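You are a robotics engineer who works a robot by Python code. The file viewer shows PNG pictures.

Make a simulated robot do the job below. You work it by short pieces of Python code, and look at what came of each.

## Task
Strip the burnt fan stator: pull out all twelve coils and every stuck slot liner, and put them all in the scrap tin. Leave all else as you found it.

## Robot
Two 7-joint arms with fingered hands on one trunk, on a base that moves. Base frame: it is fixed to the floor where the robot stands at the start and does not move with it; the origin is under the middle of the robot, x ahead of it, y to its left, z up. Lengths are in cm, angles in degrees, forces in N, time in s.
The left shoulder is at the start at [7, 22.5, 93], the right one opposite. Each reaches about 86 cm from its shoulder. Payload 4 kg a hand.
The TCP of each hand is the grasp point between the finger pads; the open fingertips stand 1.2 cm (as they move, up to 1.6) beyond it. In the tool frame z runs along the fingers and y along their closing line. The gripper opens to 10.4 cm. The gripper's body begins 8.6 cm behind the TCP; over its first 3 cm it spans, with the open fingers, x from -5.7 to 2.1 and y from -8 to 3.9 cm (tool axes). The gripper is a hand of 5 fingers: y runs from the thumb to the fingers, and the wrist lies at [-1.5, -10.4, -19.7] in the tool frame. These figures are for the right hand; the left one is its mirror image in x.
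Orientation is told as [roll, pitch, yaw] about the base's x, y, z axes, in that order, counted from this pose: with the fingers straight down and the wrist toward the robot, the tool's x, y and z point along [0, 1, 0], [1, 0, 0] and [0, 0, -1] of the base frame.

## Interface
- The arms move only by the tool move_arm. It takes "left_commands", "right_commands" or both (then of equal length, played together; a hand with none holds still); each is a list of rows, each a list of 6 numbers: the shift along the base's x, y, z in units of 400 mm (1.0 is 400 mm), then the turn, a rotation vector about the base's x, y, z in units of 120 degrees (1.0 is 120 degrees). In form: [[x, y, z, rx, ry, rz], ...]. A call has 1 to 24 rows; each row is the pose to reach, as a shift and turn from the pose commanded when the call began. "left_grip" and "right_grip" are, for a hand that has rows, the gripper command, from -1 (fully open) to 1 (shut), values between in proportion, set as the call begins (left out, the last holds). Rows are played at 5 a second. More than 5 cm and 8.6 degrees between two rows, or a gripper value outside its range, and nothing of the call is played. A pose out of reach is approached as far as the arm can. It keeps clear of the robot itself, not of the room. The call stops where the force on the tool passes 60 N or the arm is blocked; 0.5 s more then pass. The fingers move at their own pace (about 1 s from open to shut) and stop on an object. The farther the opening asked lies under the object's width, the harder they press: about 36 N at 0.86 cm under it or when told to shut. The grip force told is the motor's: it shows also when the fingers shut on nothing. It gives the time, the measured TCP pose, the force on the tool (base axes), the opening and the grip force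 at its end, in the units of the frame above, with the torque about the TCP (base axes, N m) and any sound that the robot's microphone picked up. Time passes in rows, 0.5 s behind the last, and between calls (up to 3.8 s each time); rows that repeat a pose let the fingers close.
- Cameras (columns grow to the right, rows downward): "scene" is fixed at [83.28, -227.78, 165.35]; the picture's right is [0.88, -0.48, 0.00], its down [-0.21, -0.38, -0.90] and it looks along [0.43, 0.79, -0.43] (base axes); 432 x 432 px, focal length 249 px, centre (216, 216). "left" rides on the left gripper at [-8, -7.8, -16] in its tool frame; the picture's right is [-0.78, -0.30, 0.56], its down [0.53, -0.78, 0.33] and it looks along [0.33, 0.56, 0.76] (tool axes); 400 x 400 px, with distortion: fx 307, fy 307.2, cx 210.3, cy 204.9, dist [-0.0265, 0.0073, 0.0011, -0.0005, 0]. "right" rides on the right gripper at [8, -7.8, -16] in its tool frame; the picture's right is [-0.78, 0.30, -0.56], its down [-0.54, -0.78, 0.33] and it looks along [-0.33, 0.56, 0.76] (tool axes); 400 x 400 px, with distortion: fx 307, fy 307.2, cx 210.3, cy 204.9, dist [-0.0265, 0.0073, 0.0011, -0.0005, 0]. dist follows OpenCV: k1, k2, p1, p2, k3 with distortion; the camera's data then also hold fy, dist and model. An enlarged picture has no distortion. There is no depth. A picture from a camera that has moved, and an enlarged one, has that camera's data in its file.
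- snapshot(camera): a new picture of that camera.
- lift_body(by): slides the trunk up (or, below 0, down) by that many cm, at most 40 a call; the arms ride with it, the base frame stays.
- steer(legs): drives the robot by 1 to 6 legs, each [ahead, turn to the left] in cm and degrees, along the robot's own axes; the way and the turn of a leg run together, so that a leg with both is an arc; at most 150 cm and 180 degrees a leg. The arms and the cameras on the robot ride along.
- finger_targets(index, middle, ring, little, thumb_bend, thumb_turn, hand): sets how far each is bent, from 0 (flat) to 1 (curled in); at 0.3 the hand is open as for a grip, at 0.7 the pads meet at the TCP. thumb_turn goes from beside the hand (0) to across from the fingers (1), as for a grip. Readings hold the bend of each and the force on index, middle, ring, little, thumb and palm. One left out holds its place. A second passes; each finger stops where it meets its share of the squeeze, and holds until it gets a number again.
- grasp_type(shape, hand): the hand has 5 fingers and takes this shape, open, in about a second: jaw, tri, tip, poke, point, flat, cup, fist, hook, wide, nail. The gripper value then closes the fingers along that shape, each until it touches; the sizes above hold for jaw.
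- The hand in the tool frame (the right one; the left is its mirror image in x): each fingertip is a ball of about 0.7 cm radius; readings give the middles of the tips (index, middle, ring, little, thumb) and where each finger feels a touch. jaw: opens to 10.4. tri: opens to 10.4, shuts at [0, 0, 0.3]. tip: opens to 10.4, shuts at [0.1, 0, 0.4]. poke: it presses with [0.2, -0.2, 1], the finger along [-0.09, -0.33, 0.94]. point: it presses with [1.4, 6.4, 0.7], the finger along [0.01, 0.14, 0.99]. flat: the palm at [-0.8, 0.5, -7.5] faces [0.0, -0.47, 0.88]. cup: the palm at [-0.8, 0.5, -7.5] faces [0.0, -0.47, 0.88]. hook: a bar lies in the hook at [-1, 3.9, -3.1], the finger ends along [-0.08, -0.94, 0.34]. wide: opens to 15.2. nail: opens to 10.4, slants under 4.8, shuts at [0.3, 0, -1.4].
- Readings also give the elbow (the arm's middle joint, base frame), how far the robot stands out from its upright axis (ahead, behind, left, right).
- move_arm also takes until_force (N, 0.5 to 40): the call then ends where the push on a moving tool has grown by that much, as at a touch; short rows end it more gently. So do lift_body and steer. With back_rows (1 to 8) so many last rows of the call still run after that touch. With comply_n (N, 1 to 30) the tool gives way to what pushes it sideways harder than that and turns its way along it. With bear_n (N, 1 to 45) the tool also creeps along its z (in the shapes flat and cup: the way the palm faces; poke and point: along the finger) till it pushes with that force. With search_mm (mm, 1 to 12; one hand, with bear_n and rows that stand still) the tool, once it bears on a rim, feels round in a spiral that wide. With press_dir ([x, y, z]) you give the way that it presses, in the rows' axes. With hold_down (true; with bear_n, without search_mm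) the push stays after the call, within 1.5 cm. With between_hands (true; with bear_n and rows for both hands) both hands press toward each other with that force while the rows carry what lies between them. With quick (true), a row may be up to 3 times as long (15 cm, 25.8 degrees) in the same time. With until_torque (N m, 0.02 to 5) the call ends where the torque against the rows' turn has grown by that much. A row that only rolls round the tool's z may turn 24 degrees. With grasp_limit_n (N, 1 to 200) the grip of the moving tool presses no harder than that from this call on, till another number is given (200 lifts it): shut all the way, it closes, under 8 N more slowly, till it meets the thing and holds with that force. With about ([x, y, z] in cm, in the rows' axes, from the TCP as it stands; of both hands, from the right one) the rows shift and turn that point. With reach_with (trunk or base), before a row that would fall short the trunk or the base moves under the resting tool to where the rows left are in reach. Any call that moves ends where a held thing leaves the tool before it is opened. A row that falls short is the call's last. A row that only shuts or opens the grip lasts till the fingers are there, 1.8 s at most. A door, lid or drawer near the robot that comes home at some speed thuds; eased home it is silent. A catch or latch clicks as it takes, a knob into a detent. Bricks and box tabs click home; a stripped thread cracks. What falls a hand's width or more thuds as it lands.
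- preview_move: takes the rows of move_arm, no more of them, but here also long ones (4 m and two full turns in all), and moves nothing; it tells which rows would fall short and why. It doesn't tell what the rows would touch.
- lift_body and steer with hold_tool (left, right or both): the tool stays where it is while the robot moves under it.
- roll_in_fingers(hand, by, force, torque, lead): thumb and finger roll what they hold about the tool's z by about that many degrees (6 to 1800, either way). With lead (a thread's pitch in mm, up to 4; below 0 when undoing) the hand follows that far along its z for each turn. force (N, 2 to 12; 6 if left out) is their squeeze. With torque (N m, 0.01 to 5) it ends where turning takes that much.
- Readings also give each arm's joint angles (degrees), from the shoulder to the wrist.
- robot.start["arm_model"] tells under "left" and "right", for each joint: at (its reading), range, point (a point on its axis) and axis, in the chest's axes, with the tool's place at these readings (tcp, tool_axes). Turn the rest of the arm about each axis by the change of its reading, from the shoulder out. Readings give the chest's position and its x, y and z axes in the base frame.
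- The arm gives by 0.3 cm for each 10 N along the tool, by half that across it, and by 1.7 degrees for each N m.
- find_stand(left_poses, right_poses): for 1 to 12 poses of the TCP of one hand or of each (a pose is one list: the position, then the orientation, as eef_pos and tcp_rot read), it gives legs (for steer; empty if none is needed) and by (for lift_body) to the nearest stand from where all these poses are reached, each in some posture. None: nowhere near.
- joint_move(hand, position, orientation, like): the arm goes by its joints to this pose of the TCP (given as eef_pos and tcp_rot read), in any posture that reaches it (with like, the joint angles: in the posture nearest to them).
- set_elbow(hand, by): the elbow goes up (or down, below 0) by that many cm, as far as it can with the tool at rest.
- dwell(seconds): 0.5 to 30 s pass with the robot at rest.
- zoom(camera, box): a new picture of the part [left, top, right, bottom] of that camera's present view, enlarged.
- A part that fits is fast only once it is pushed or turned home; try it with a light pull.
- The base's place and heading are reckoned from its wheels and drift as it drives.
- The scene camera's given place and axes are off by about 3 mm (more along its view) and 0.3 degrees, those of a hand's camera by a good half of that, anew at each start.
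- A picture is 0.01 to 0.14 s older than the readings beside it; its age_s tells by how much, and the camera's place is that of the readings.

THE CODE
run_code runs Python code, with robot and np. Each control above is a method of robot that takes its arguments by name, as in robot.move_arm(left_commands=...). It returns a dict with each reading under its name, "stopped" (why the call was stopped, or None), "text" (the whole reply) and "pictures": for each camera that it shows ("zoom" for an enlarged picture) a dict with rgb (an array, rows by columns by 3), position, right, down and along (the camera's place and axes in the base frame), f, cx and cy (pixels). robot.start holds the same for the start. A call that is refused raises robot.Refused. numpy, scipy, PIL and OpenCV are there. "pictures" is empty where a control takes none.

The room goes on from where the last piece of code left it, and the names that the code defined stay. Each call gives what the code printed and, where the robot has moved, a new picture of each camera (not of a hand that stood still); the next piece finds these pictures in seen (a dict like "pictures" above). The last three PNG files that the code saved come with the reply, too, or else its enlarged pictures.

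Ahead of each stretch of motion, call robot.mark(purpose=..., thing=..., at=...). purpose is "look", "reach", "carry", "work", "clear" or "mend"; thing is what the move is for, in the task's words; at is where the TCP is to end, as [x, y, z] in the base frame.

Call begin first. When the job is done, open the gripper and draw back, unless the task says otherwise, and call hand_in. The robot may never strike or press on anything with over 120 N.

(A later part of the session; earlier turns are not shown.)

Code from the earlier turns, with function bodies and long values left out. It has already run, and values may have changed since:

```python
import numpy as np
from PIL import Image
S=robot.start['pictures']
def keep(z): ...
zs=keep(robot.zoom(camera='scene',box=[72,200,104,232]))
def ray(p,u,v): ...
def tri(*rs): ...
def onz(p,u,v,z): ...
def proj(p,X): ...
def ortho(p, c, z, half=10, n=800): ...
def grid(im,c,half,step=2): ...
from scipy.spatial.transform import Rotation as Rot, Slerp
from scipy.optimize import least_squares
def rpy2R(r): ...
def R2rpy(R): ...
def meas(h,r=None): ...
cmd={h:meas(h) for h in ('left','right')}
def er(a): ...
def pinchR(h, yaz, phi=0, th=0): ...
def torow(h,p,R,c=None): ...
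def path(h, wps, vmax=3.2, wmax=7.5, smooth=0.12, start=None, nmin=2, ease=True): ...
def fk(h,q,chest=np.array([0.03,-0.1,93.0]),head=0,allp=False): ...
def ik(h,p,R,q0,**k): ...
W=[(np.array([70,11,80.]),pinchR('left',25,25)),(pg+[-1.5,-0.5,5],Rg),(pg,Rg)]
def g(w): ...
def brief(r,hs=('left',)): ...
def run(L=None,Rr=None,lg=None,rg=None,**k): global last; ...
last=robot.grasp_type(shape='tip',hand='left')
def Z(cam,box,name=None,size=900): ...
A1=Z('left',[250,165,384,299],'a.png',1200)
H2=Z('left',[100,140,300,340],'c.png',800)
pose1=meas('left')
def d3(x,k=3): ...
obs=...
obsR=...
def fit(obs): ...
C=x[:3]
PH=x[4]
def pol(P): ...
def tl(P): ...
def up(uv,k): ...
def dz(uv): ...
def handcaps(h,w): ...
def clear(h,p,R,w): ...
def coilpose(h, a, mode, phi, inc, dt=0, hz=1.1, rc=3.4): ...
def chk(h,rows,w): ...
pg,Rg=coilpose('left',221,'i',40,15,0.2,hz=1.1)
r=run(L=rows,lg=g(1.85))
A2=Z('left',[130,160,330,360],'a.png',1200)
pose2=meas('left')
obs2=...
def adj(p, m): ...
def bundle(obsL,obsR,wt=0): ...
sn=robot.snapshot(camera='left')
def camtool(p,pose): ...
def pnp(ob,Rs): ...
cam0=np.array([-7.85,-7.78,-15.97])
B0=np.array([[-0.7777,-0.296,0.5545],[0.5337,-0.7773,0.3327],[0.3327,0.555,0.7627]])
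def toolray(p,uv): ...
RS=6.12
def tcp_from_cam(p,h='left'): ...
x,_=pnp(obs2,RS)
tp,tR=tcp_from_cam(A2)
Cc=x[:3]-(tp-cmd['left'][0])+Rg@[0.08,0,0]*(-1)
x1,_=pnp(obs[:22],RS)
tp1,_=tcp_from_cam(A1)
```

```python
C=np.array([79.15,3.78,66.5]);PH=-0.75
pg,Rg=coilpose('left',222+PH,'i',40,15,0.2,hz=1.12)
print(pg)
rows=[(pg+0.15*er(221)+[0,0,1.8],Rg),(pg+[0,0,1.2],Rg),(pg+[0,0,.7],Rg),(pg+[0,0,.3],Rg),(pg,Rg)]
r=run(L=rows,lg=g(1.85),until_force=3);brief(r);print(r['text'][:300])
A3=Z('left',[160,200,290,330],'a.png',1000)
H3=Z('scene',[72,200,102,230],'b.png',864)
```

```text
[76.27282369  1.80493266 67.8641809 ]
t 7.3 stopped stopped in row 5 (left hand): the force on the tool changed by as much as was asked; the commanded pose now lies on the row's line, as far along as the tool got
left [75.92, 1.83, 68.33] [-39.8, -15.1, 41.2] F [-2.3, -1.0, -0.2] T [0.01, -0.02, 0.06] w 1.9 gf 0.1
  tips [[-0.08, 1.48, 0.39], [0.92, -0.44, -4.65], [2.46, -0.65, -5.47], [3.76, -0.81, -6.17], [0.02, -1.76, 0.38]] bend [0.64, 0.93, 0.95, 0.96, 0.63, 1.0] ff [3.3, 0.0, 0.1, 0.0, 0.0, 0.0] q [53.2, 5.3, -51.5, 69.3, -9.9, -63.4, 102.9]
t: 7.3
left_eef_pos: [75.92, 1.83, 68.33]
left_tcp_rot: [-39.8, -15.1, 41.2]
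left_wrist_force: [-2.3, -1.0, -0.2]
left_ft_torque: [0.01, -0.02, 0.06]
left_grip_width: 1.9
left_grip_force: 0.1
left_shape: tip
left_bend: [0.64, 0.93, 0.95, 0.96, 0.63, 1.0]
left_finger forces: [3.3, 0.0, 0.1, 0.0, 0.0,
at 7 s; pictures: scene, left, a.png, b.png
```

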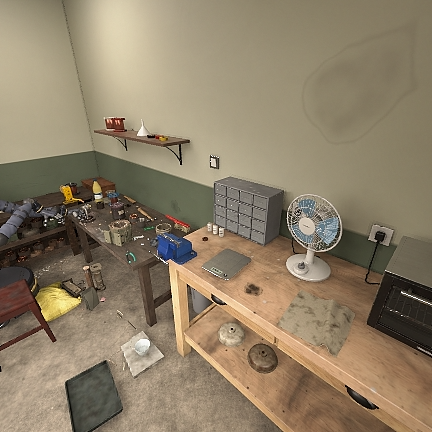

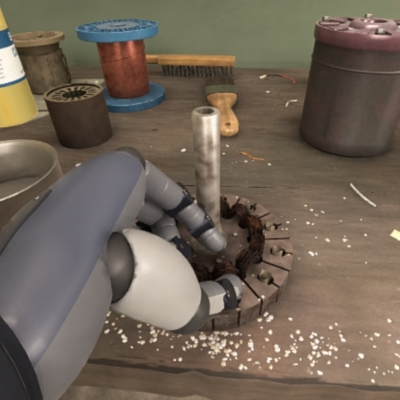

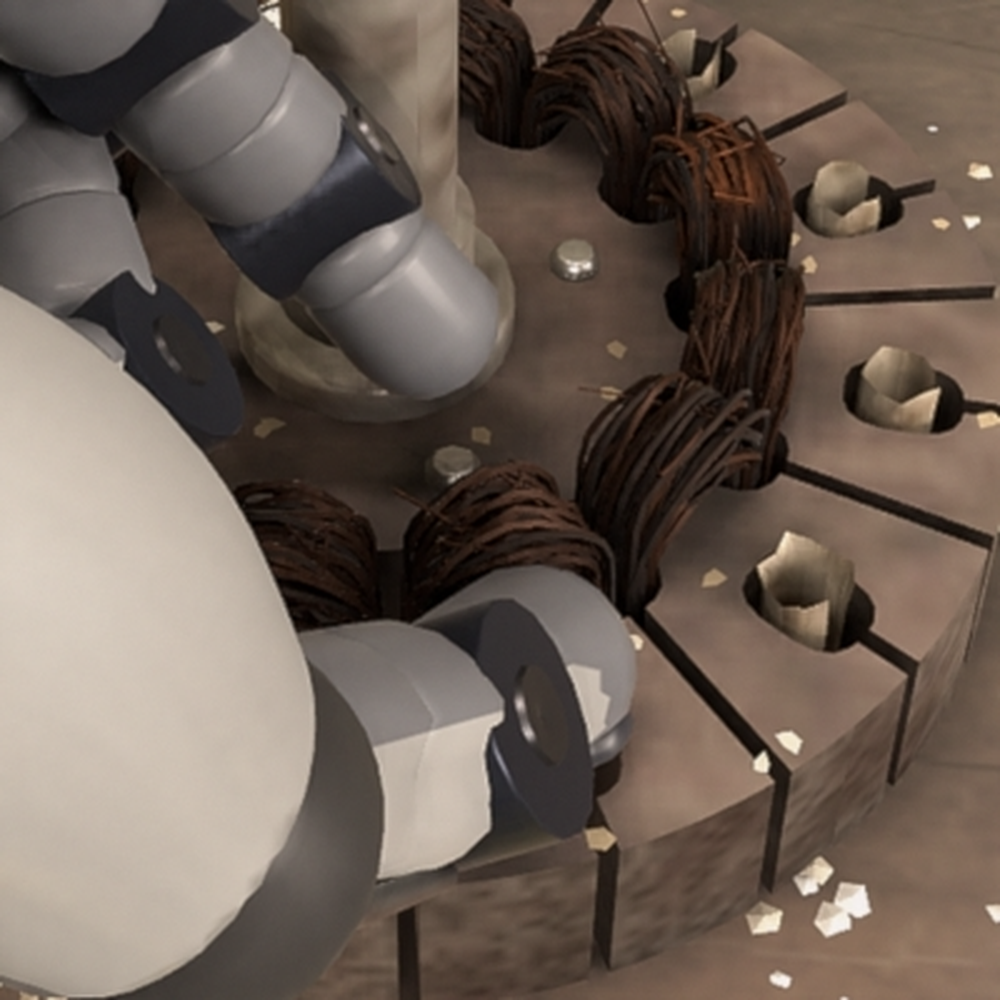

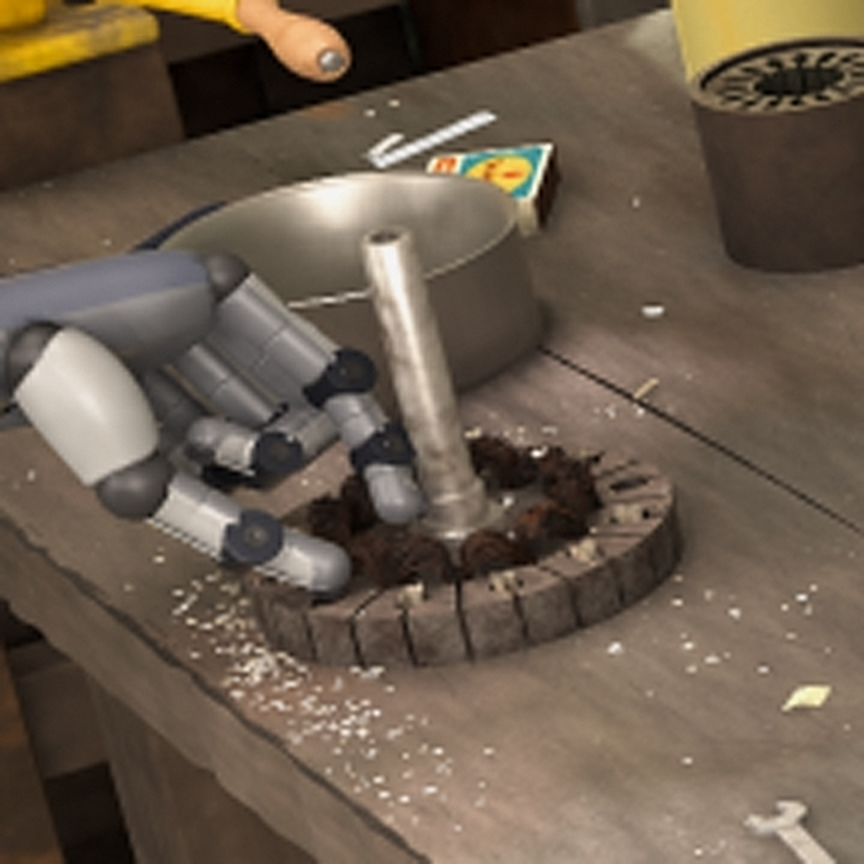

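```python
obs3=[(A3,a,d3(uv,2.5)) for a,uv in {222:(603,848),237:(782,768),252:(912,670),267:(993,542),297:(993,291),312:(934,187),327:(846,98),342:(736,29)}.items()]
x,e=pnp(obs3,RS);tp,tR=tcp_from_cam(A3);print(x,e,tp,R2rpy(tR))
def rel(P,Cx,a): d=P-Cx;return np.round([d@er(a),d@er(a+90),d[2]],2)
for t in (last['left_fingertips'][0],last['left_fingertips'][4]): print(rel(tp+tR@(np.array(t)+[-.08,0,0]),x[:3],221.3))
print('tcp',rel(tp,x[:3],221.3),'goal',rel(pg,C,221.3))
Csave=C;C=x[:3];print(clear('left',tp,tR,1.6)[0].round(2)[:8]);C=Csave
print(r['text'])
```

```text
[79.05  3.85 66.65 -0.65] 1.22 [76.07203171  1.89789011 68.54287664] [-39.64029188 -15.21705875  41.24085305]
[ 2.05 -0.13  2.09]
[ 5.16 -0.21  1.19]
tcp [ 3.53 -0.5   1.89] goal [ 3.47 -0.42  1.36]
[0.48 0.28 0.2  0.92 3.18 3.1  4.88 6.72]
t: 7.3
left_eef_pos: [75.92, 1.83, 68.33]
left_tcp_rot: [-39.8, -15.1, 41.2]
left_wrist_force: [-2.3, -1.0, -0.2]
left_ft_torque: [0.01, -0.02, 0.06]
left_grip_width: 1.9
left_grip_force: 0.1
left_shape: tip
left_bend: [0.64, 0.93, 0.95, 0.96, 0.63, 1.0]
left_finger forces: [3.3, 0.0, 0.1, 0.0, 0.0, 0.0]
left_fingertips: [[-0.08, 1.48, 0.39], [0.92, -0.44, -4.65], [2.46, -0.65, -5.47], [3.76, -0.81, -6.17], [0.02, -1.76, 0.38]]
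left_touch: [[-0.24, 3.02, -0.9], -, -, -, -]
left_joint angles: [53.2, 5.3, -51.5, 69.3, -9.9, -63.4, 102.9]
left_elbow: [33.96, 24.01, 74.18]
right_eef_pos: [56.62, -22.95, 79.27]
right_tcp_rot: [0.1, 0.0, 0.0]
right_wrist_force: [-0.1, 0.2, 0.2]
right_ft_torque: [0.01, 0.02, 0.01]
right_grip_width: 10.38
right_grip_force: 0.0
right_shape: jaw
right_bend: [0.3, 0.3, 0.3, 0.3, 0.3, 0.97]
right_finger forces: [0.0, 0.1, 0.0, 0.0, 0.0, 0.0]
right_fingertips: [[0.63, 5.83, 0.36], [-1.09, 5.92, 0.41], [-2.78, 5.85, -0.03], [-4.3, 5.72, -1.9], [0.0, -5.8, 0.2]]
right_joint angles: [68.8, 49.2, -51.4, 110.8, -125.5, 91.9, -131.7]
right_elbow: [28.46, -46.29, 86.05]
left joints allow a turn about the tool's z of: [140.0, -80.0]
trunk travel left (down, up): [-42.5, 51.5]
robot x, y, heading: [0.25, 0.02, 0.0]
stands out: [78.5, 27.0, 31.9, 54.4]
chest position: [0.01, -0.12, 93.03]
chest axes: [[1.0, -0.0001, 0.0], [0.0001, 1.0, 0.0002], [0.0, -0.0002, 1.0]]
stopped in row 5 (left hand): the force on the tool changed by as much as was asked; the commanded pose now lies on the row's line, as far along as the tool got
at 7 s; pictures: none, as the robot has not moved
```

```python
def online(poses,p):
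    best=None
    for (a,Ra),(b,Rb) in zip(poses[:-1],poses[1:]):
        d=b-a;u=float(np.clip((p-a)@d/max(d@d,1e-9),0,1));e=np.linalg.norm(a+u*d-p)
        if best is None or e<=best[0]: best=(e,a+u*d,Slerp([0,1],Rot.from_matrix([Ra,Rb]))(u).as_matrix())
    return best[1],best[2]
def run(L=None,Rr=None,lg=None,rg=None,**k):
    global last
    a={};c0=dict(cmd)
    if L is not None and Rr is not None:
        n=max(len(L),len(Rr));L=L+[L[-1]]*(n-len(L));Rr=Rr+[Rr[-1]]*(n-len(Rr))
    if L is not None:
        a['left_commands']=[torow('left',*w) for w in L]
        if lg is not None:a['left_grip']=lg
    if Rr is not None:
        a['right_commands']=[torow('right',*w) for w in Rr]
        if rg is not None:a['right_grip']=rg
    r=robot.move_arm(**a,**k);last=r
    for h,X in (('left',L),('right',Rr)):
        if X is None: continue
        if 'bear_n' in k or 'comply_n' in k: cmd[h]=meas(h,r)
        elif r['stopped']: cmd[h]=online([c0[h]]+[(np.array(p,float),R) for p,R in X],meas(h,r)[0])
        else: cmd[h]=(np.array(X[-1][0],float),X[-1][1])
    return r
cmd['left']=online(rows,meas('left')[0]);print(cmd['left'][0])
pg,Rg=coilpose('left',222+PH,'i',45,11,0.4,hz=1.0,rc=3.5)
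print(pg,clear('left',pg,Rg,1.5)[0].round(2)[:8],clear('left',pg,Rg,1.5)[1].round(1))
Rm=Slerp([0,1],Rot.from_matrix([cmd['left'][1],Rg]))(0.5).as_matrix()
rows=[(pg+0.08*er(221)+[0,0,.6],Rm),(pg+[0,0,.45],Rg),(pg+[0,0,.2],Rg),(pg,Rg),(pg-[0,0,.15],Rg)]
r=run(L=rows,lg=g(1.45),until_force=2.5);brief(r);print(r.get('left_touch'),cmd['left'][0])
A3=Z('left',[160,200,290,330],'a.png',1000)
H3=Z('scene',[72,200,102,230],'b.png',864)
```

```text
[76.27282369  1.80493266 68.33      ]
[76.06749195  1.91910685 67.72905803] [0.46 0.36 0.29 1.18 3.18 3.1  4.75 6.68] [ 0.6  0.5  1.6  3.5  0.  -0.1  0.8  2.1  2.3  2.   2.1  5.3  1.4  1.1
  1.2  4.1  0.7  0.4  0.5  2.9  6.6  5.  14.2]
t 9.1 stopped stopped in row 5 (left hand): the force on the tool changed by as much as was asked; the commanded pose now lies on the row's line, as far along as the tool got
left [75.73, 1.96, 67.92] [-45.1, -11.1, 41.2] F [-0.5, 0.0, 1.6] T [-0.04, -0.01, -0.03] w 1.54 gf 0.1
  tips [[-0.11, 1.4, 0.33], [0.92, -0.44, -4.65], [2.46, -0.65, -5.47], [3.64, -0.85, -6.21], [-0.09, -1.46, 0.26]] bend [0.64, 0.93, 0.95, 0.96, 0.64, 1.0] ff [0.0, 0.1, 0.0, 0.1, 1.8, 0.0] q [50.7, 6.8, -49.0, 71.1, -8.0, -59.1, 104.9]
[None, None, None, None, [0.51, -1.62, 0.68]] [76.06749195  1.91910685 67.92      ]
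at 9 s; pictures: scene, left, a.png, b.png
```

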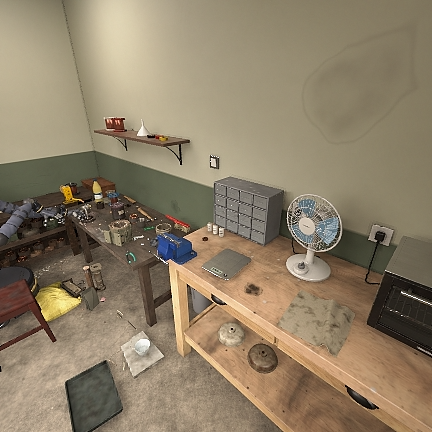

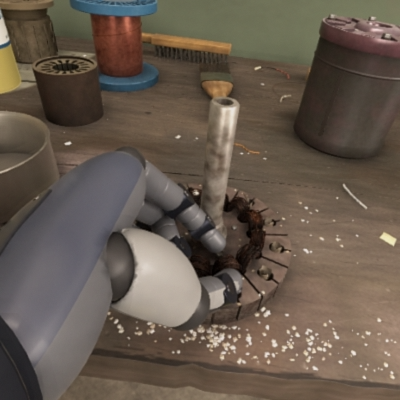

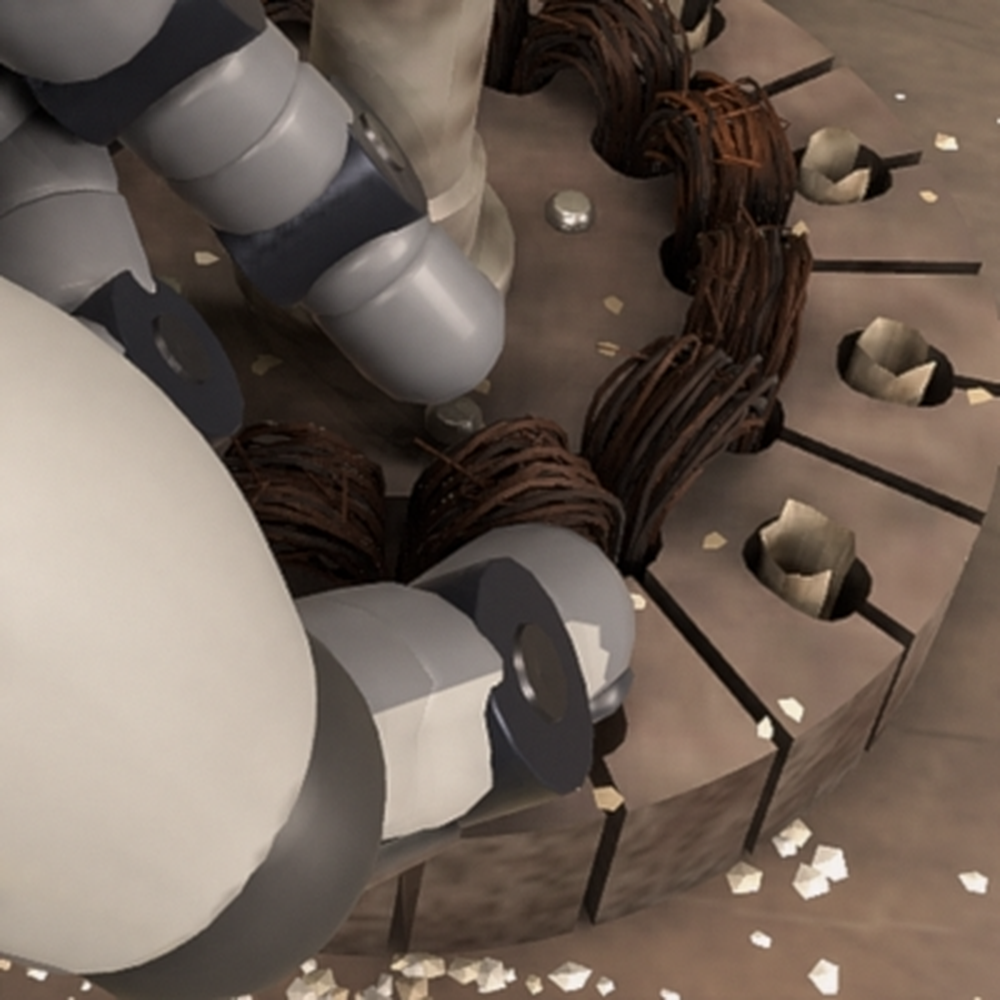

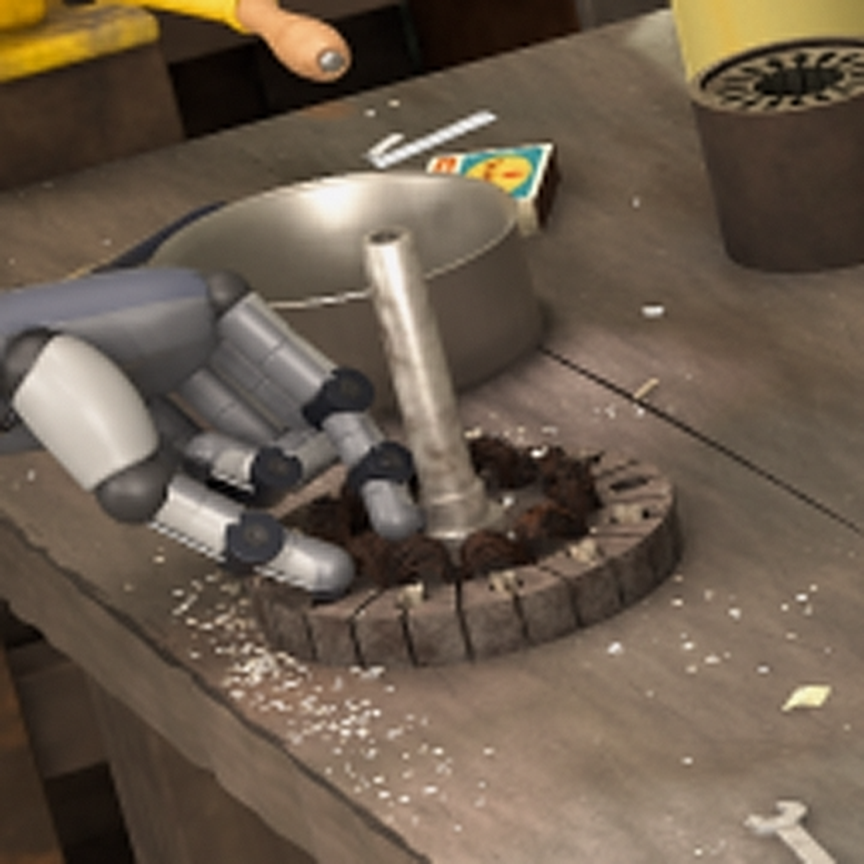

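```python
robot.mark(purpose='work',thing='pull out a coil',at=list(cmd['left'][0]+[0,0,3]))
p0=cmd['left'][0].copy()
r=run(L=[(p0,Rg)],lg=1,grasp_limit_n=16);brief(r);print(r.get('left_touch'))
if r['left_grip_width']>0.5:
    r=run(L=[(p0+[0,0,z],Rg) for z in (0.2,0.4,0.6)],until_force=20);brief(r);print(r.get('left_touch'));print([l for l in r['text'].split('\n') if 'sound' in l or 'heard' in l])
A3=Z('left',[160,200,290,330],'a.png',1000)
H3=Z('scene',[72,200,102,230],'b.png',864)
```

```text
t 10.4 stopped None
left [75.68, 1.8, 67.93] [-44.9, -10.8, 41.0] F [-2.5, -1.5, -0.4] T [-0.05, 0.1, -0.03] w 0.34 gf 16.2
  tips [[-0.06, 0.81, 0.37], [0.93, -0.36, -5.25], [2.52, -0.71, -6.06], [3.6, -0.69, -6.6], [-0.2, -1.21, 0.28]] bend [0.68, 0.96, 0.98, 0.99, 0.68, 1.0] ff [13.7, 0.0, 0.0, 0.1, 17.4, 0.1] q [50.7, 6.8, -49.0, 71.3, -7.7, -59.2, 104.8]
[[-0.18, 0.45, 0.31], None, None, None, [0.27, -1.0, 0.9]]
at 10 s; pictures: scene, left, a.png, b.png
```

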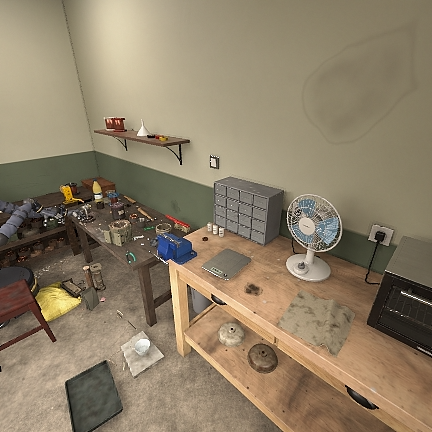

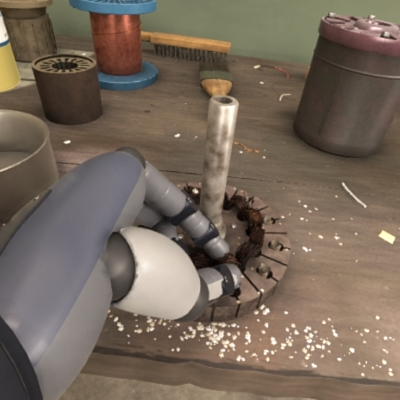

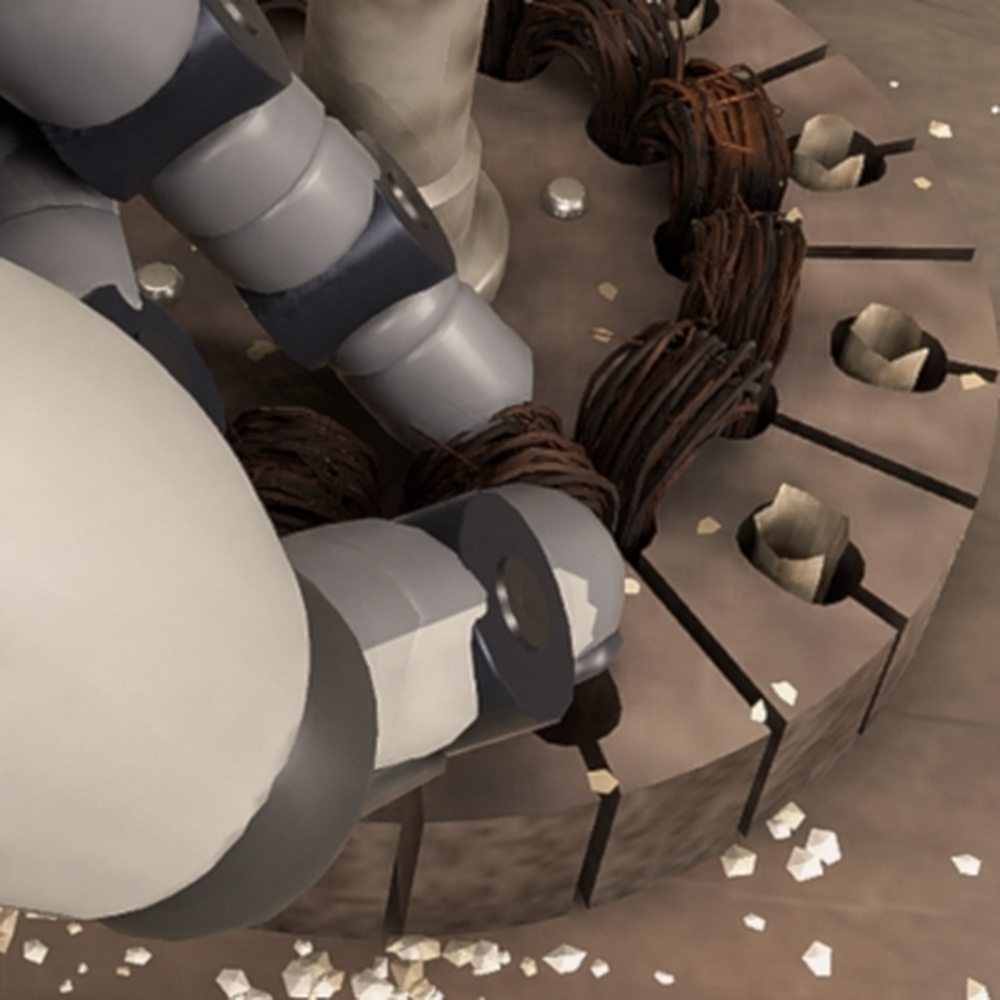

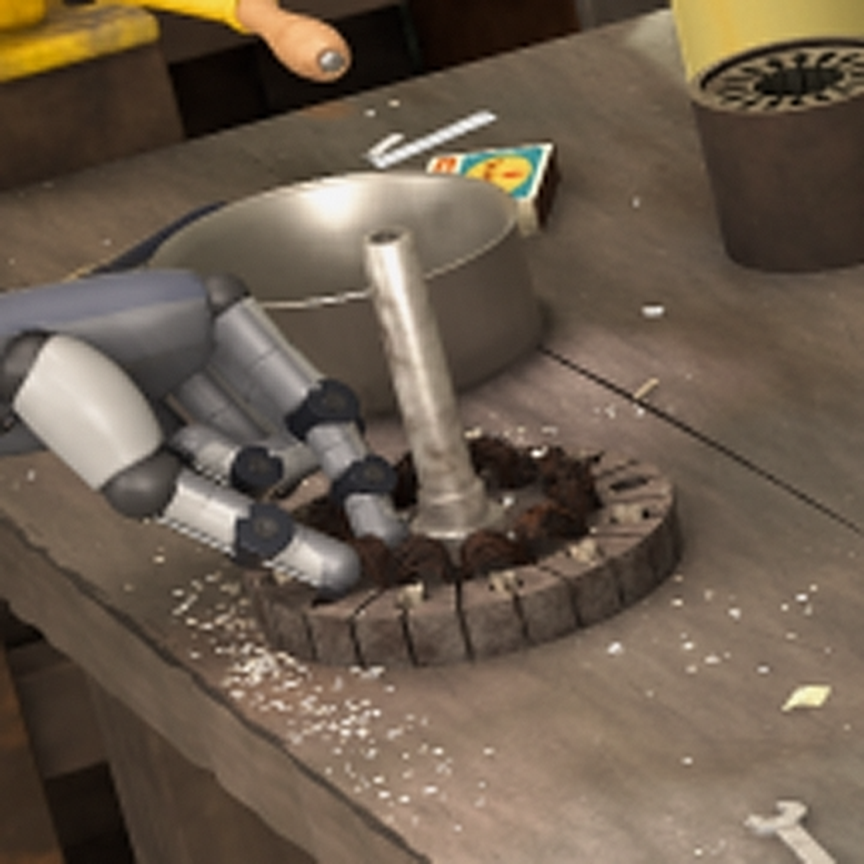

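```python
def snd(r):
    ks=[k for k in r if 'sound' in k or 'hear' in k]
    for k in ks: print(k,r[k])
r=run(L=[(p0+0.08*er(221)+[0,0,z],Rg) for z in (0.25,0.5,0.75)],until_force=20);brief(r);print(r.get('left_touch'));snd(r)
A3=Z('left',[160,200,290,330],'a.png',1000)
H3=Z('scene',[72,200,102,230],'b.png',864)
```

```text
t 11.3 stopped None
left [75.85, 2.05, 67.94] [-44.5, -10.6, 41.2] F [-2.5, -1.4, -8.2] T [-0.07, 0.12, -0.01] w 0.34 gf 15.9
  tips [[-0.23, 0.77, 0.39], [0.86, -0.21, -5.83], [2.5, -0.61, -6.56], [3.73, -0.58, -6.97], [0.0, -1.07, 0.34]] bend [0.69, 1.0, 1.0, 1.0, 0.68, 1.0] ff [13.4, 0.0, 0.0, 0.1, 15.2, 0.1] q [50.9, 6.8, -48.8, 71.4, -7.2, -59.9, 104.2]
[[-0.22, 0.38, 0.3], None, None, None, [0.3, -0.98, 0.82]]
at 11 s; pictures: scene, a.png, b.png
```

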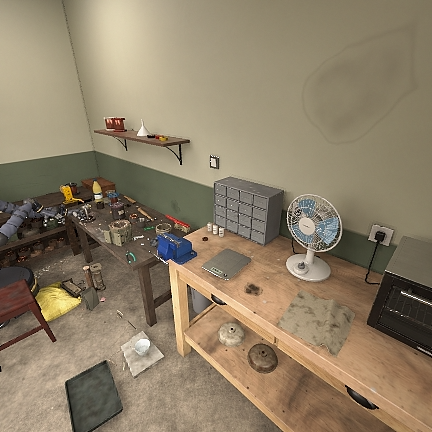

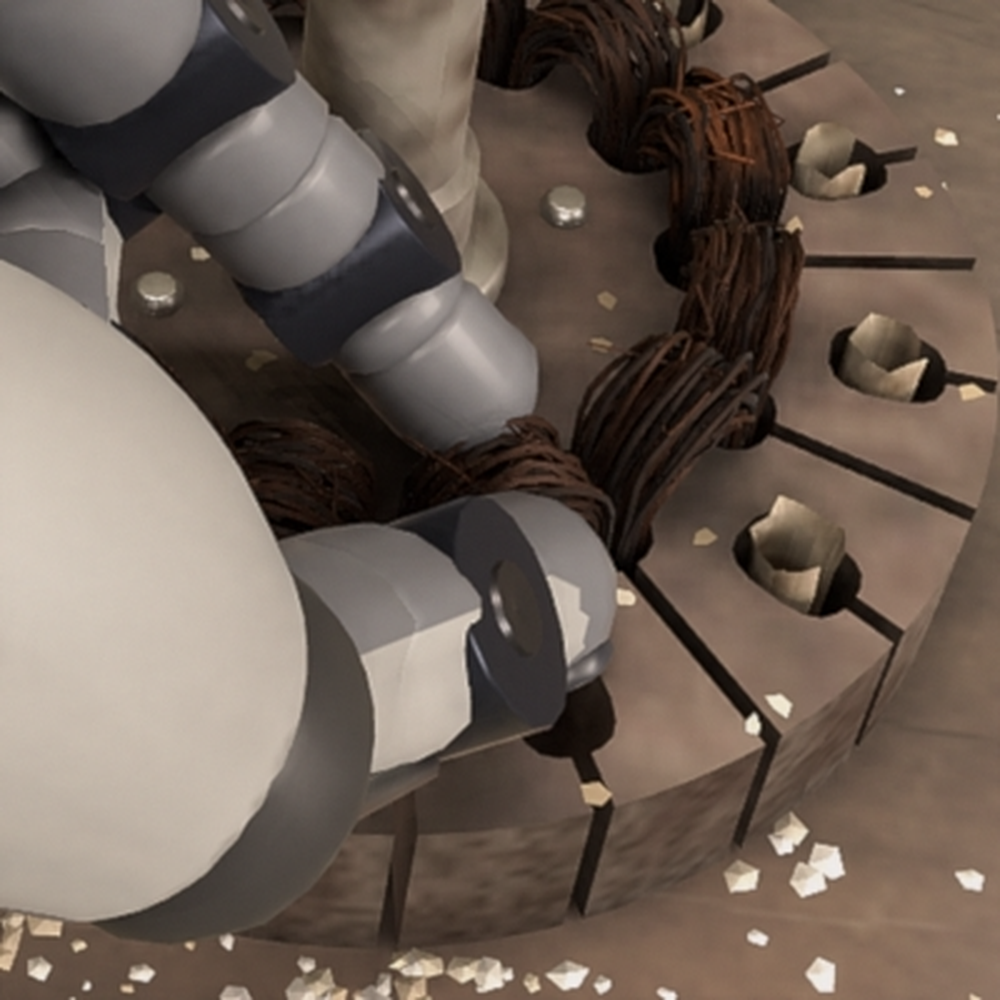

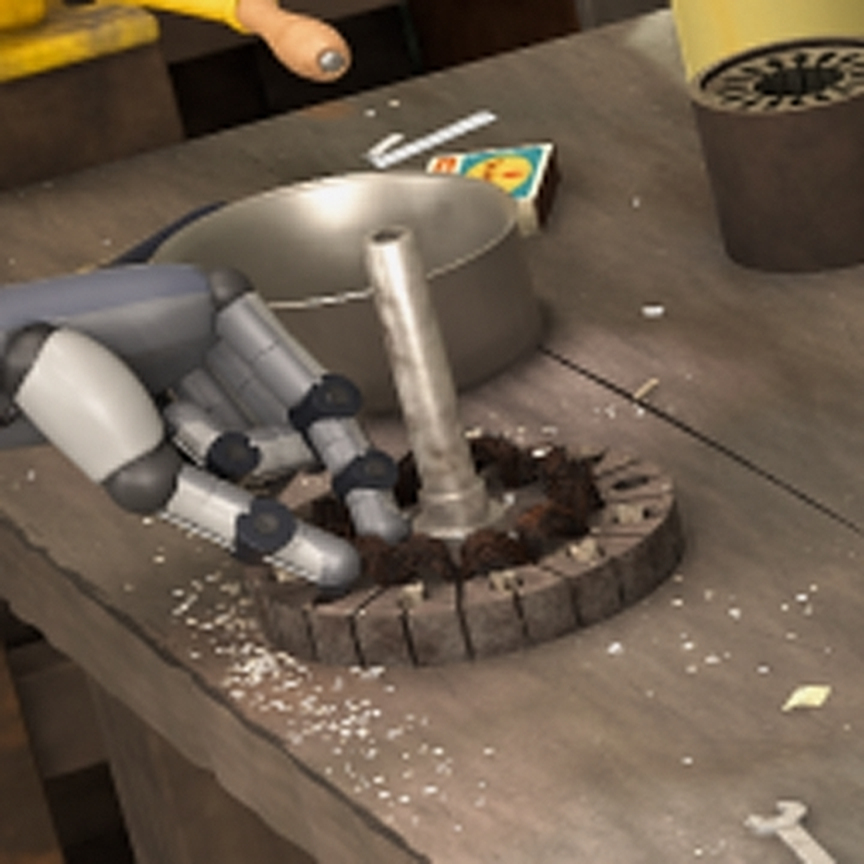

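```python
r=last=robot.dwell(seconds=0.5);brief(r);print(r.get('left_touch'),cmd['left'][0],r['chest position'])
H4=Z('scene',[72,200,104,232])
a=np.array(Image.fromarray(zs['rgb']).resize((864,864),Image.LANCZOS));b=np.array(Image.fromarray(H4['rgb']).resize((864,864),Image.LANCZOS))
m=np.stack([a.mean(2),b.mean(2),b.mean(2)],2).astype(np.uint8)
Image.fromarray(m).save('a.png')
```

```text
t 11.9 stopped None
left [75.94, 1.9, 68.07] [-44.6, -10.7, 41.3] F [-1.5, -1.7, -10.6] T [-0.08, 0.1, -0.02] w 0.31 gf 15.9
  tips [[-0.23, 0.77, 0.39], [0.86, -0.21, -5.83], [2.44, -0.45, -6.67], [3.73, -0.58, -6.97], [0.0, -1.07, 0.34]] bend [0.69, 1.0, 1.0, 1.0, 0.68, 1.0] ff [13.5, 0.0, 0.1, 0.1, 14.7, 0.0] q [51.0, 6.7, -48.7, 71.3, -7.4, -59.8, 104.3]
[[-0.21, 0.35, 0.36], None, None, None, [0.29, -1.06, 0.8]] [76.00711518  1.86662213 68.67      ] [0.2, 0.08, 93.06]
at 12 s; pictures: scene, a.png
```

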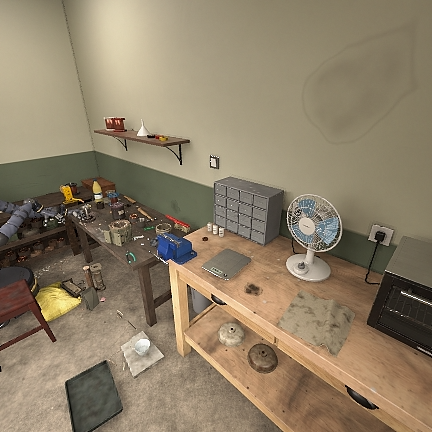

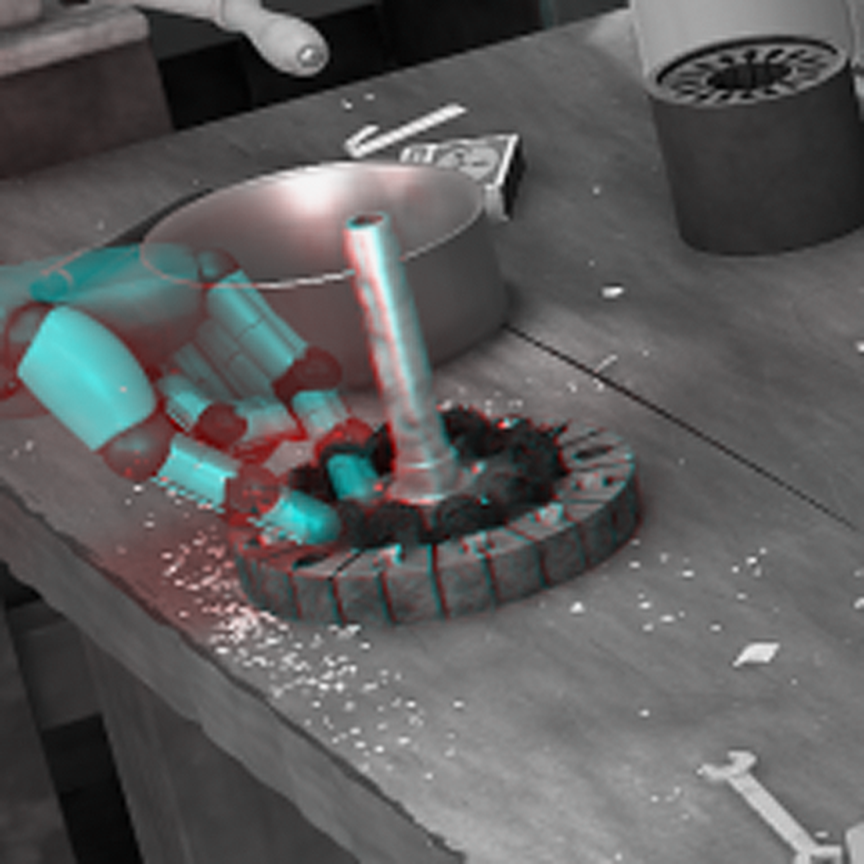

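```python
def holdpose(b,Cx=None,hz=8.4,pit=0,dz=0.2):
    Cx=C if Cx is None else Cx
    x=np.array([0,0,1.]);z=-er(b);R=np.stack([x,np.cross(z,x),z],1)@Rot.from_euler('y',-pit,degrees=True).as_matrix()
    return Cx+[0,0,hz]-R@[0,0,dz],R
def segd(a,b,c,d):
    t=np.linspace(0,1,10)[:,None];P=a+t*(b-a);Q=c+t*(d-c)
    return np.linalg.norm(P[:,None]-Q[None],axis=2).min()
def hands(pl,Rl,wl,pr,Rr,wr):
    A=[(pl+Rl@a,pl+Rl@b,r) for a,b,r in handcaps('left',wl)]
    cr=handcaps('right',wr);cr=cr+[(a+[-1.7,0,0],b+[-1.7,0,0],r) for a,b,r in cr[:4]]
    B=[(pr+Rr@a,pr+Rr@b,r) for a,b,r in cr]
    return min((round(segd(a,b,c,d)-r-s,1),i,j) for i,(a,b,r) in enumerate(A) for j,(c,d,s) in enumerate(B))
print(holdpose(260,pit=8)[1].round(2))
qr0=np.array(last['right_joint angles'])
for zc in (93,82):
    print('chest',zc)
    q=qr0
    for p,R in path('right',[holdpose(260,pit=5)],vmax=8,wmax=20): q,e=ik('right',p,R,q,chest=np.array([0,-.1,zc]))
    for b in (275,270,260,240,220,200,185,180):
        p,R=holdpose(b,pit=5);q2,e=ik('right',p,R,q,chest=np.array([0,-.1,zc]));pts=fk('right',q2,chest=np.array([0,-.1,zc]),allp=True)[2]
        if e<0.05:q=q2
        print(b,q2.round(),round(e,2),'elbow',pts[3].round(),'wrist',pts[5].round())
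for b in (250,260,270):
    print(b,[hands(*coilpose('left',a,'i',45,11,0.4,hz=1.0+dz_,rc=3.5),1.5,*holdpose(b,pit=5),1.7) for a,dz_ in ((161,0),(191,0),(221,0),(221,3),(251,0),(251,3))])
```

```text
[[ 0.02  0.98  0.17]
 [ 0.14 -0.17  0.98]
 [ 0.99  0.   -0.14]]
chest 93
275 [  61.   -2.  -16.   32.  -90.   44. -171.] 2.82 elbow [ 37. -21.  79.] wrist [ 67. -16.  77.]
270 [  59.   -2.  -16.   34.  -90.   40. -171.] 1.81 elbow [ 36. -21.  78.] wrist [ 67. -16.  77.]
260 [  55.   -2.  -19.   39.  -88.   30. -171.] 0.0 elbow [ 35. -21.  76.] wrist [ 65. -14.  75.]
240 [  43.  -21.    9.   58. -147.   24. -146.] 0.0 elbow [ 29. -11.  72.] wrist [60. -8. 75.]
220 [  40.  -22.    5.   55. -163.    4. -130.] 3.87 elbow [ 28. -10.  71.] wrist [59. -5. 72.]
200 [  71.   -7.  -92.   46.  -14.  -71. -171.] 0.01 elbow [ 38. -17.  82.] wrist [57.  7. 75.]
185 [  71.  -22.  -90.   22.  -12.  -75. -170.] 0.77 elbow [35. -8. 83.] wrist [58. 12. 75.]
180 [  71.  -22.  -90.   23.  -11.  -78. -171.] 1.98 elbow [35. -8. 83.] wrist [58. 12. 76.]
chest 82
275 [  73.   -3.  -12.   24.  -90.   50. -171.] 0.5 elbow [ 39. -21.  74.] wrist [ 70. -17.  75.]
270 [  68.   -1.  -18.   34.  -90.   44. -164.] 0.0 elbow [ 38. -21.  71.] wrist [ 69. -16.  75.]
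260 [  60.    1.  -21.   51. -109.   34. -141.] 0.0 elbow [ 36. -22.  67.] wrist [ 65. -14.  75.]
240 [  49.  -15.   -3.   67. -163.   33. -115.] 0.29 elbow [ 32. -14.  63.] wrist [60. -9. 75.]
220 [  46.  -22.    5.   64. -163.   18. -128.] 5.86 elbow [ 30. -10.  62.] wrist [60. -7. 71.]
200 [  90.   -4. -105.   57.   10.  -76. -171.] 0.01 elbow [ 40. -18.  82.] wrist [57.  7. 75.]
185 [  90.  -20. -113.   33.   22.  -82. -171.] 0.0 elbow [ 37. -10.  81.] wrist [58. 12. 75.]
180 [  89.  -22. -114.   29.   24.  -83. -171.] 0.91 elbow [37. -9. 81.] wrist [58. 13. 75.]
250 [(np.float64(2.8), 3, 23), (np.float64(2.3), 3, 5), (np.float64(1.8), 3, 6), (np.float64(-0.0), 3, 5), (np.float64(-2.9), 22, 22), (np.float64(-1.9), 22, 22)]
260 [(np.float64(2.6), 3, 23), (np.float64(2.5), 3, 5), (np.float64(2.1), 3, 5), (np.float64(0.1), 3, 5), (np.float64(-1.8), 22, 22), (np.float64(-1.6), 22, 22)]
270 [(np.float64(2.4), 3, 23), (np.float64(2.7), 3, 5), (np.float64(2.2), 3, 5), (np.float64(0.2), 3, 5), (np.float64(0.6), 22, 22), (np.float64(-0.2), 3, 5)]
at 12 s; pictures: none, as the robot has not moved
```

```python
for pit in (25,35,45):
    print('pit',pit)
    q=qr0
    for p,R in path('right',[holdpose(260,pit=pit)],vmax=8,wmax=20): q,e=ik('right',p,R,q)
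    for b in (275,270,260,245,230,215,205,195,190):
        p,R=holdpose(b,pit=pit);q2,e=ik('right',p,R,q);pts=fk('right',q2,allp=True)[2]
        if e<0.05:q=q2
        print(b,q2.round(),round(e,2),'elbow',pts[3].round(),'wrist',pts[5].round(),round(np.linalg.norm(pts[5]-pts[1]),1))
    for b in (260,268):
        print(b,[tuple(map(float,hands(*coilpose('left',a,'i',45,11,0.4,hz=1.0+dz_,rc=3.5),1.5,*holdpose(b,pit=pit,hz=8.7),1.7))) for a,dz_ in ((191,0),(221,0),(221,2.5),(235,2.5))])
    rows=[holdpose(b,pit=pit) for b in (260,268,245,230,215,205,195)]
    print(robot.preview_move(right_commands=[torow('right',*w) for w in rows])['text'])
```

```text
pit 25
275 [  70.    0.  -34.   25.  -90.   44. -171.] 1.05 elbow [ 39. -22.  83.] wrist [ 69. -15.  82.] 63.3
270 [  68.   -1.  -28.   27.  -98.   43. -168.] 0.0 elbow [ 38. -21.  82.] wrist [ 69. -15.  82.] 63.1
260 [  60.    2.  -30.   46. -120.   36. -140.] 0.0 elbow [ 36. -23.  78.] wrist [ 66. -13.  82.] 60.4
245 [  51.   -4.  -22.   60. -160.   39. -111.] 0.0 elbow [ 34. -19.  74.] wrist [62. -9. 82.] 57.6
230 [  89.   10. -110.   64. -163.   40.  -10.] 0.02 elbow [ 40. -26.  92.] wrist [59. -4. 82.] 56.5
215 [  88.    3. -109.   60. -160.   58.   -7.] 0.0 elbow [ 40. -22.  91.] wrist [58.  2. 82.] 57.4
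205 [  86.   -4. -108.   53. -157.   68.   -6.] 0.0 elbow [ 40. -19.  90.] wrist [58.  5. 82.] 59.0
195 [  84.  -12. -106.   41. -155.   74.   -6.] 0.0 elbow [ 39. -14.  89.] wrist [58.  9. 82.] 61.3
190 [  83.  -18. -106.   31. -154.   75.   -7.] 0.0 elbow [ 38. -11.  89.] wrist [59. 11. 82.] 62.7
260 [(2.7, 3.0, 4.0), (2.3, 3.0, 4.0), (0.6, 3.0, 5.0), (0.5, 3.0, 5.0)]
268 [(2.8, 3.0, 5.0), (2.3, 3.0, 5.0), (0.7, 3.0, 5.0), (0.5, 3.0, 5.0)]
right hand would fall short: row 5, 6, 7 (row 5: the arm would meet the other arm; short by 0.0 cm and 11.0 degrees; the last pose is in reach with the trunk moved by -5.0 cm; with reach_with the robot looks for a place from which the rows are in reach)
right fingertips at the last pose, as now bent (base frame): [[81.0, -1.7, 75.4], [80.4, -1.9, 73.8], [79.3, -2.2, 72.5], [77.0, -2.6, 71.9], [77.6, 9.5, 74.9]]
pit 35
275 [  76.   -1.  -42.   20.  -91.   45. -171.] 0.4 elbow [ 39. -21.  86.] wrist [ 70. -14.  85.] 63.7
270 [  71.   -0.  -34.   30. -108.   45. -159.] 0.0 elbow [ 39. -21.  84.] wrist [ 69. -13.  85.] 62.9
260 [  64.    2.  -37.   46. -128.   42. -133.] 0.0 elbow [ 37. -23.  80.] wrist [ 66. -11.  85.] 60.5
245 [  58.   -0.  -34.   58. -159.   46. -103.] 0.0 elbow [ 36. -21.  77.] wrist [62. -7. 85.] 58.0
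230 [  72.    7.  -71.   61. -163.   52.  -55.] 0.0 elbow [ 39. -25.  83.] wrist [60. -3. 85.] 57.3
215 [  79.    2.  -84.   56. -163.   64.  -35.] 0.0 elbow [ 39. -22.  87.] wrist [59.  2. 85.] 58.3
205 [  80.   -5.  -86.   49. -163.   72.  -29.] 0.0 elbow [ 39. -18.  87.] wrist [59.  6. 85.] 60.0
195 [  80.  -14.  -87.   35. -163.   76.  -25.] 0.0 elbow [ 38. -13.  88.] wrist [60.  9. 85.] 62.3
190 [  81.  -22.  -86.   22. -163.   75.  -25.] 0.0 elbow [37. -9. 88.] wrist [60. 11. 85.] 63.6
260 [(2.7, 3.0, 4.0), (2.2, 3.0, 5.0), (0.6, 3.0, 5.0), (-0.3, 22.0, 21.0)]
268 [(2.8, 3.0, 5.0), (2.3, 3.0, 5.0), (0.7, 3.0, 5.0), (0.5, 3.0, 5.0)]
right hand would fall short: row 5, 6, 7 (row 5: the arm would meet the other arm; short by 0.0 cm and 6.0 degrees; the last pose is in reach with the trunk moved by -5.0 cm; with reach_with the robot looks for a place from which the rows are in reach)
right fingertips at the last pose, as now bent (base frame): [[81.1, -1.7, 75.4], [80.2, -2.0, 73.9], [79.0, -2.3, 72.7], [76.6, -2.8, 72.6], [77.6, 9.5, 74.9]]
pit 45
275 [  80.   -5.  -37.   13. -106.   48. -171.] 0.04 elbow [ 40. -18.  89.] wrist [ 70. -12.  88.] 64.0
270 [  74.   -1.  -41.   30. -114.   47. -153.] 0.0 elbow [ 39. -21.  86.] wrist [ 69. -11.  88.] 62.9
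260 [  70.    2.  -44.   44. -131.   47. -128.] 0.0 elbow [ 39. -22.  83.] wrist [66. -9. 88.] 60.9
245 [  66.    1.  -46.   53. -155.   53. -100.] 0.0 elbow [ 38. -22.  81.] wrist [63. -6. 88.] 59.0
230 [  71.    1.  -59.   55. -163.   60.  -73.] 0.0 elbow [ 38. -21.  83.] wrist [61. -1. 88.] 58.7
215 [  77.   -4.  -72.   48. -163.   69.  -53.] 0.0 elbow [ 39. -19.  86.] wrist [61.  4. 88.] 60.0
205 [  79.  -10.  -75.   39. -163.   74.  -45.] 0.0 elbow [ 39. -15.  88.] wrist [61.  7. 88.] 61.7
195 [  84.  -22.  -84.   18. -155.   73.  -39.] 0.06 elbow [37. -8. 90.] wrist [62. 10. 88.] 63.9
190 [  84.  -22.  -89.   19. -150.   75.  -35.] 1.03 elbow [37. -8. 90.] wrist [61. 10. 88.] 63.8
260 [(2.7, 3.0, 4.0), (2.2, 3.0, 5.0), (0.6, 3.0, 5.0), (-1.7, 22.0, 21.0)]
268 [(2.8, 3.0, 5.0), (2.3, 3.0, 5.0), (0.7, 3.0, 5.0), (0.4, 22.0, 21.0)]
every row is in reach
right fingertips at the last pose, as now bent (base frame): [[81.1, -1.6, 75.3], [80.0, -2.0, 74.0], [78.6, -2.4, 73.1], [76.2, -2.9, 73.4], [77.6, 9.5, 74.9]]
at 12 s; pictures: scene
```

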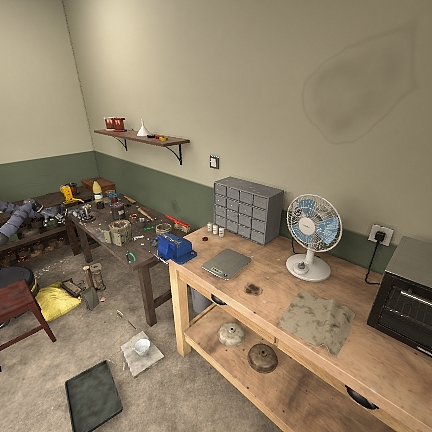

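```python
PIT=42;BH=265
ph,Rh=holdpose(BH,pit=PIT,hz=8.8)
pre=ph-4.0*Rh[:,2]
Rmid=Slerp([0,1],Rot.from_matrix([cmd['right'][1],Rh]))(0.75).as_matrix()
rowsR=path('right',[(np.array([75,-11,81.]),Rmid),(pre,Rh)])
pl=cmd['left'][0].copy();rowsL=[(pl-[0,0,z],Rg) for z in (0.3,0.55,0.7)]
print(len(rowsR),[float(hands(*cmd['left'],0.8,p,R,5)[0]) for p,R in rowsR[::2]],chk('right',rowsR,4.5))
print(robot.preview_move(right_commands=[torow('right',*w) for w in rowsR])['text'])
robot.mark(purpose='reach',thing='shaft of the fan stator, to hold it down',at=list(ph))
last=robot.grasp_type(shape='tri',hand='right')
r=run(L=rowsL,Rr=rowsR,rg=g(4.2));brief(r,('left','right'));print(cmd['right'][0],R2rpy(cmd['right'][1]))
B1=Z('right',[80,170,310,400],'a.png',1200)
H3=Z('scene',[60,185,110,235],'b.png',864)
```

```text
13 [17.7, 15.4, 11.8, 9.7, 8.0, 6.2, 4.1] [30.04, 27.5, 24.9, 22.33, 19.86, 17.55, 15.43, 13.2, 10.62, 7.82, 5.19, 3.46, 2.78]
every row is in reach
right fingertips at the last pose, as now bent (base frame): [[84.7, 0.8, 78.4], [84.7, -0.2, 77.0], [84.6, -1.7, 76.1], [84.2, -4.1, 76.2], [73.0, 1.4, 78.0]]
t 15.9 stopped None
left [75.86, 1.8, 67.99] [-45.1, -10.5, 41.2] F [-1.6, -0.2, -0.1] T [-0.05, 0.16, -0.01] w 0.39 gf 15.9
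  tips [[-0.23, 0.92, 0.43], [0.86, -0.21, -5.83], [2.44, -0.45, -6.67], [3.73, -0.58, -6.97], [-0.18, -1.0, 0.38]] bend [0.68, 1.0, 1.0, 1.0, 0.69, 1.0] ff [14.8, 0.0, 0.0, 0.1, 16.2, 0.0] q [50.6, 6.7, -48.5, 71.2, -7.7, -59.2, 104.6]
right [78.84, 0.63, 78.24] [47.7, 0.1, -4.7] F [-0.8, -0.7, 0.2] T [0.06, -0.02, 0.02] w 4.26 gf 0.1
  tips [[0.8, 2.69, 0.36], [-0.81, 2.87, 0.34], [-2.48, -0.68, -5.63], [-3.61, -0.77, -6.2], [-0.03, -2.89, 0.33]] bend [0.54, 0.54, 0.95, 0.96, 0.53, 1.0] ff [0.0, 0.0, 0.1, 0.1, 0.0, 0.0] q [72.2, 6.9, -44.2, 44.1, -116.9, 48.7, -139.2]
[78.87796878  0.67066887 78.11034855] [48.  0. -5.]
at 16 s; pictures: scene, right, a.png, b.png
```

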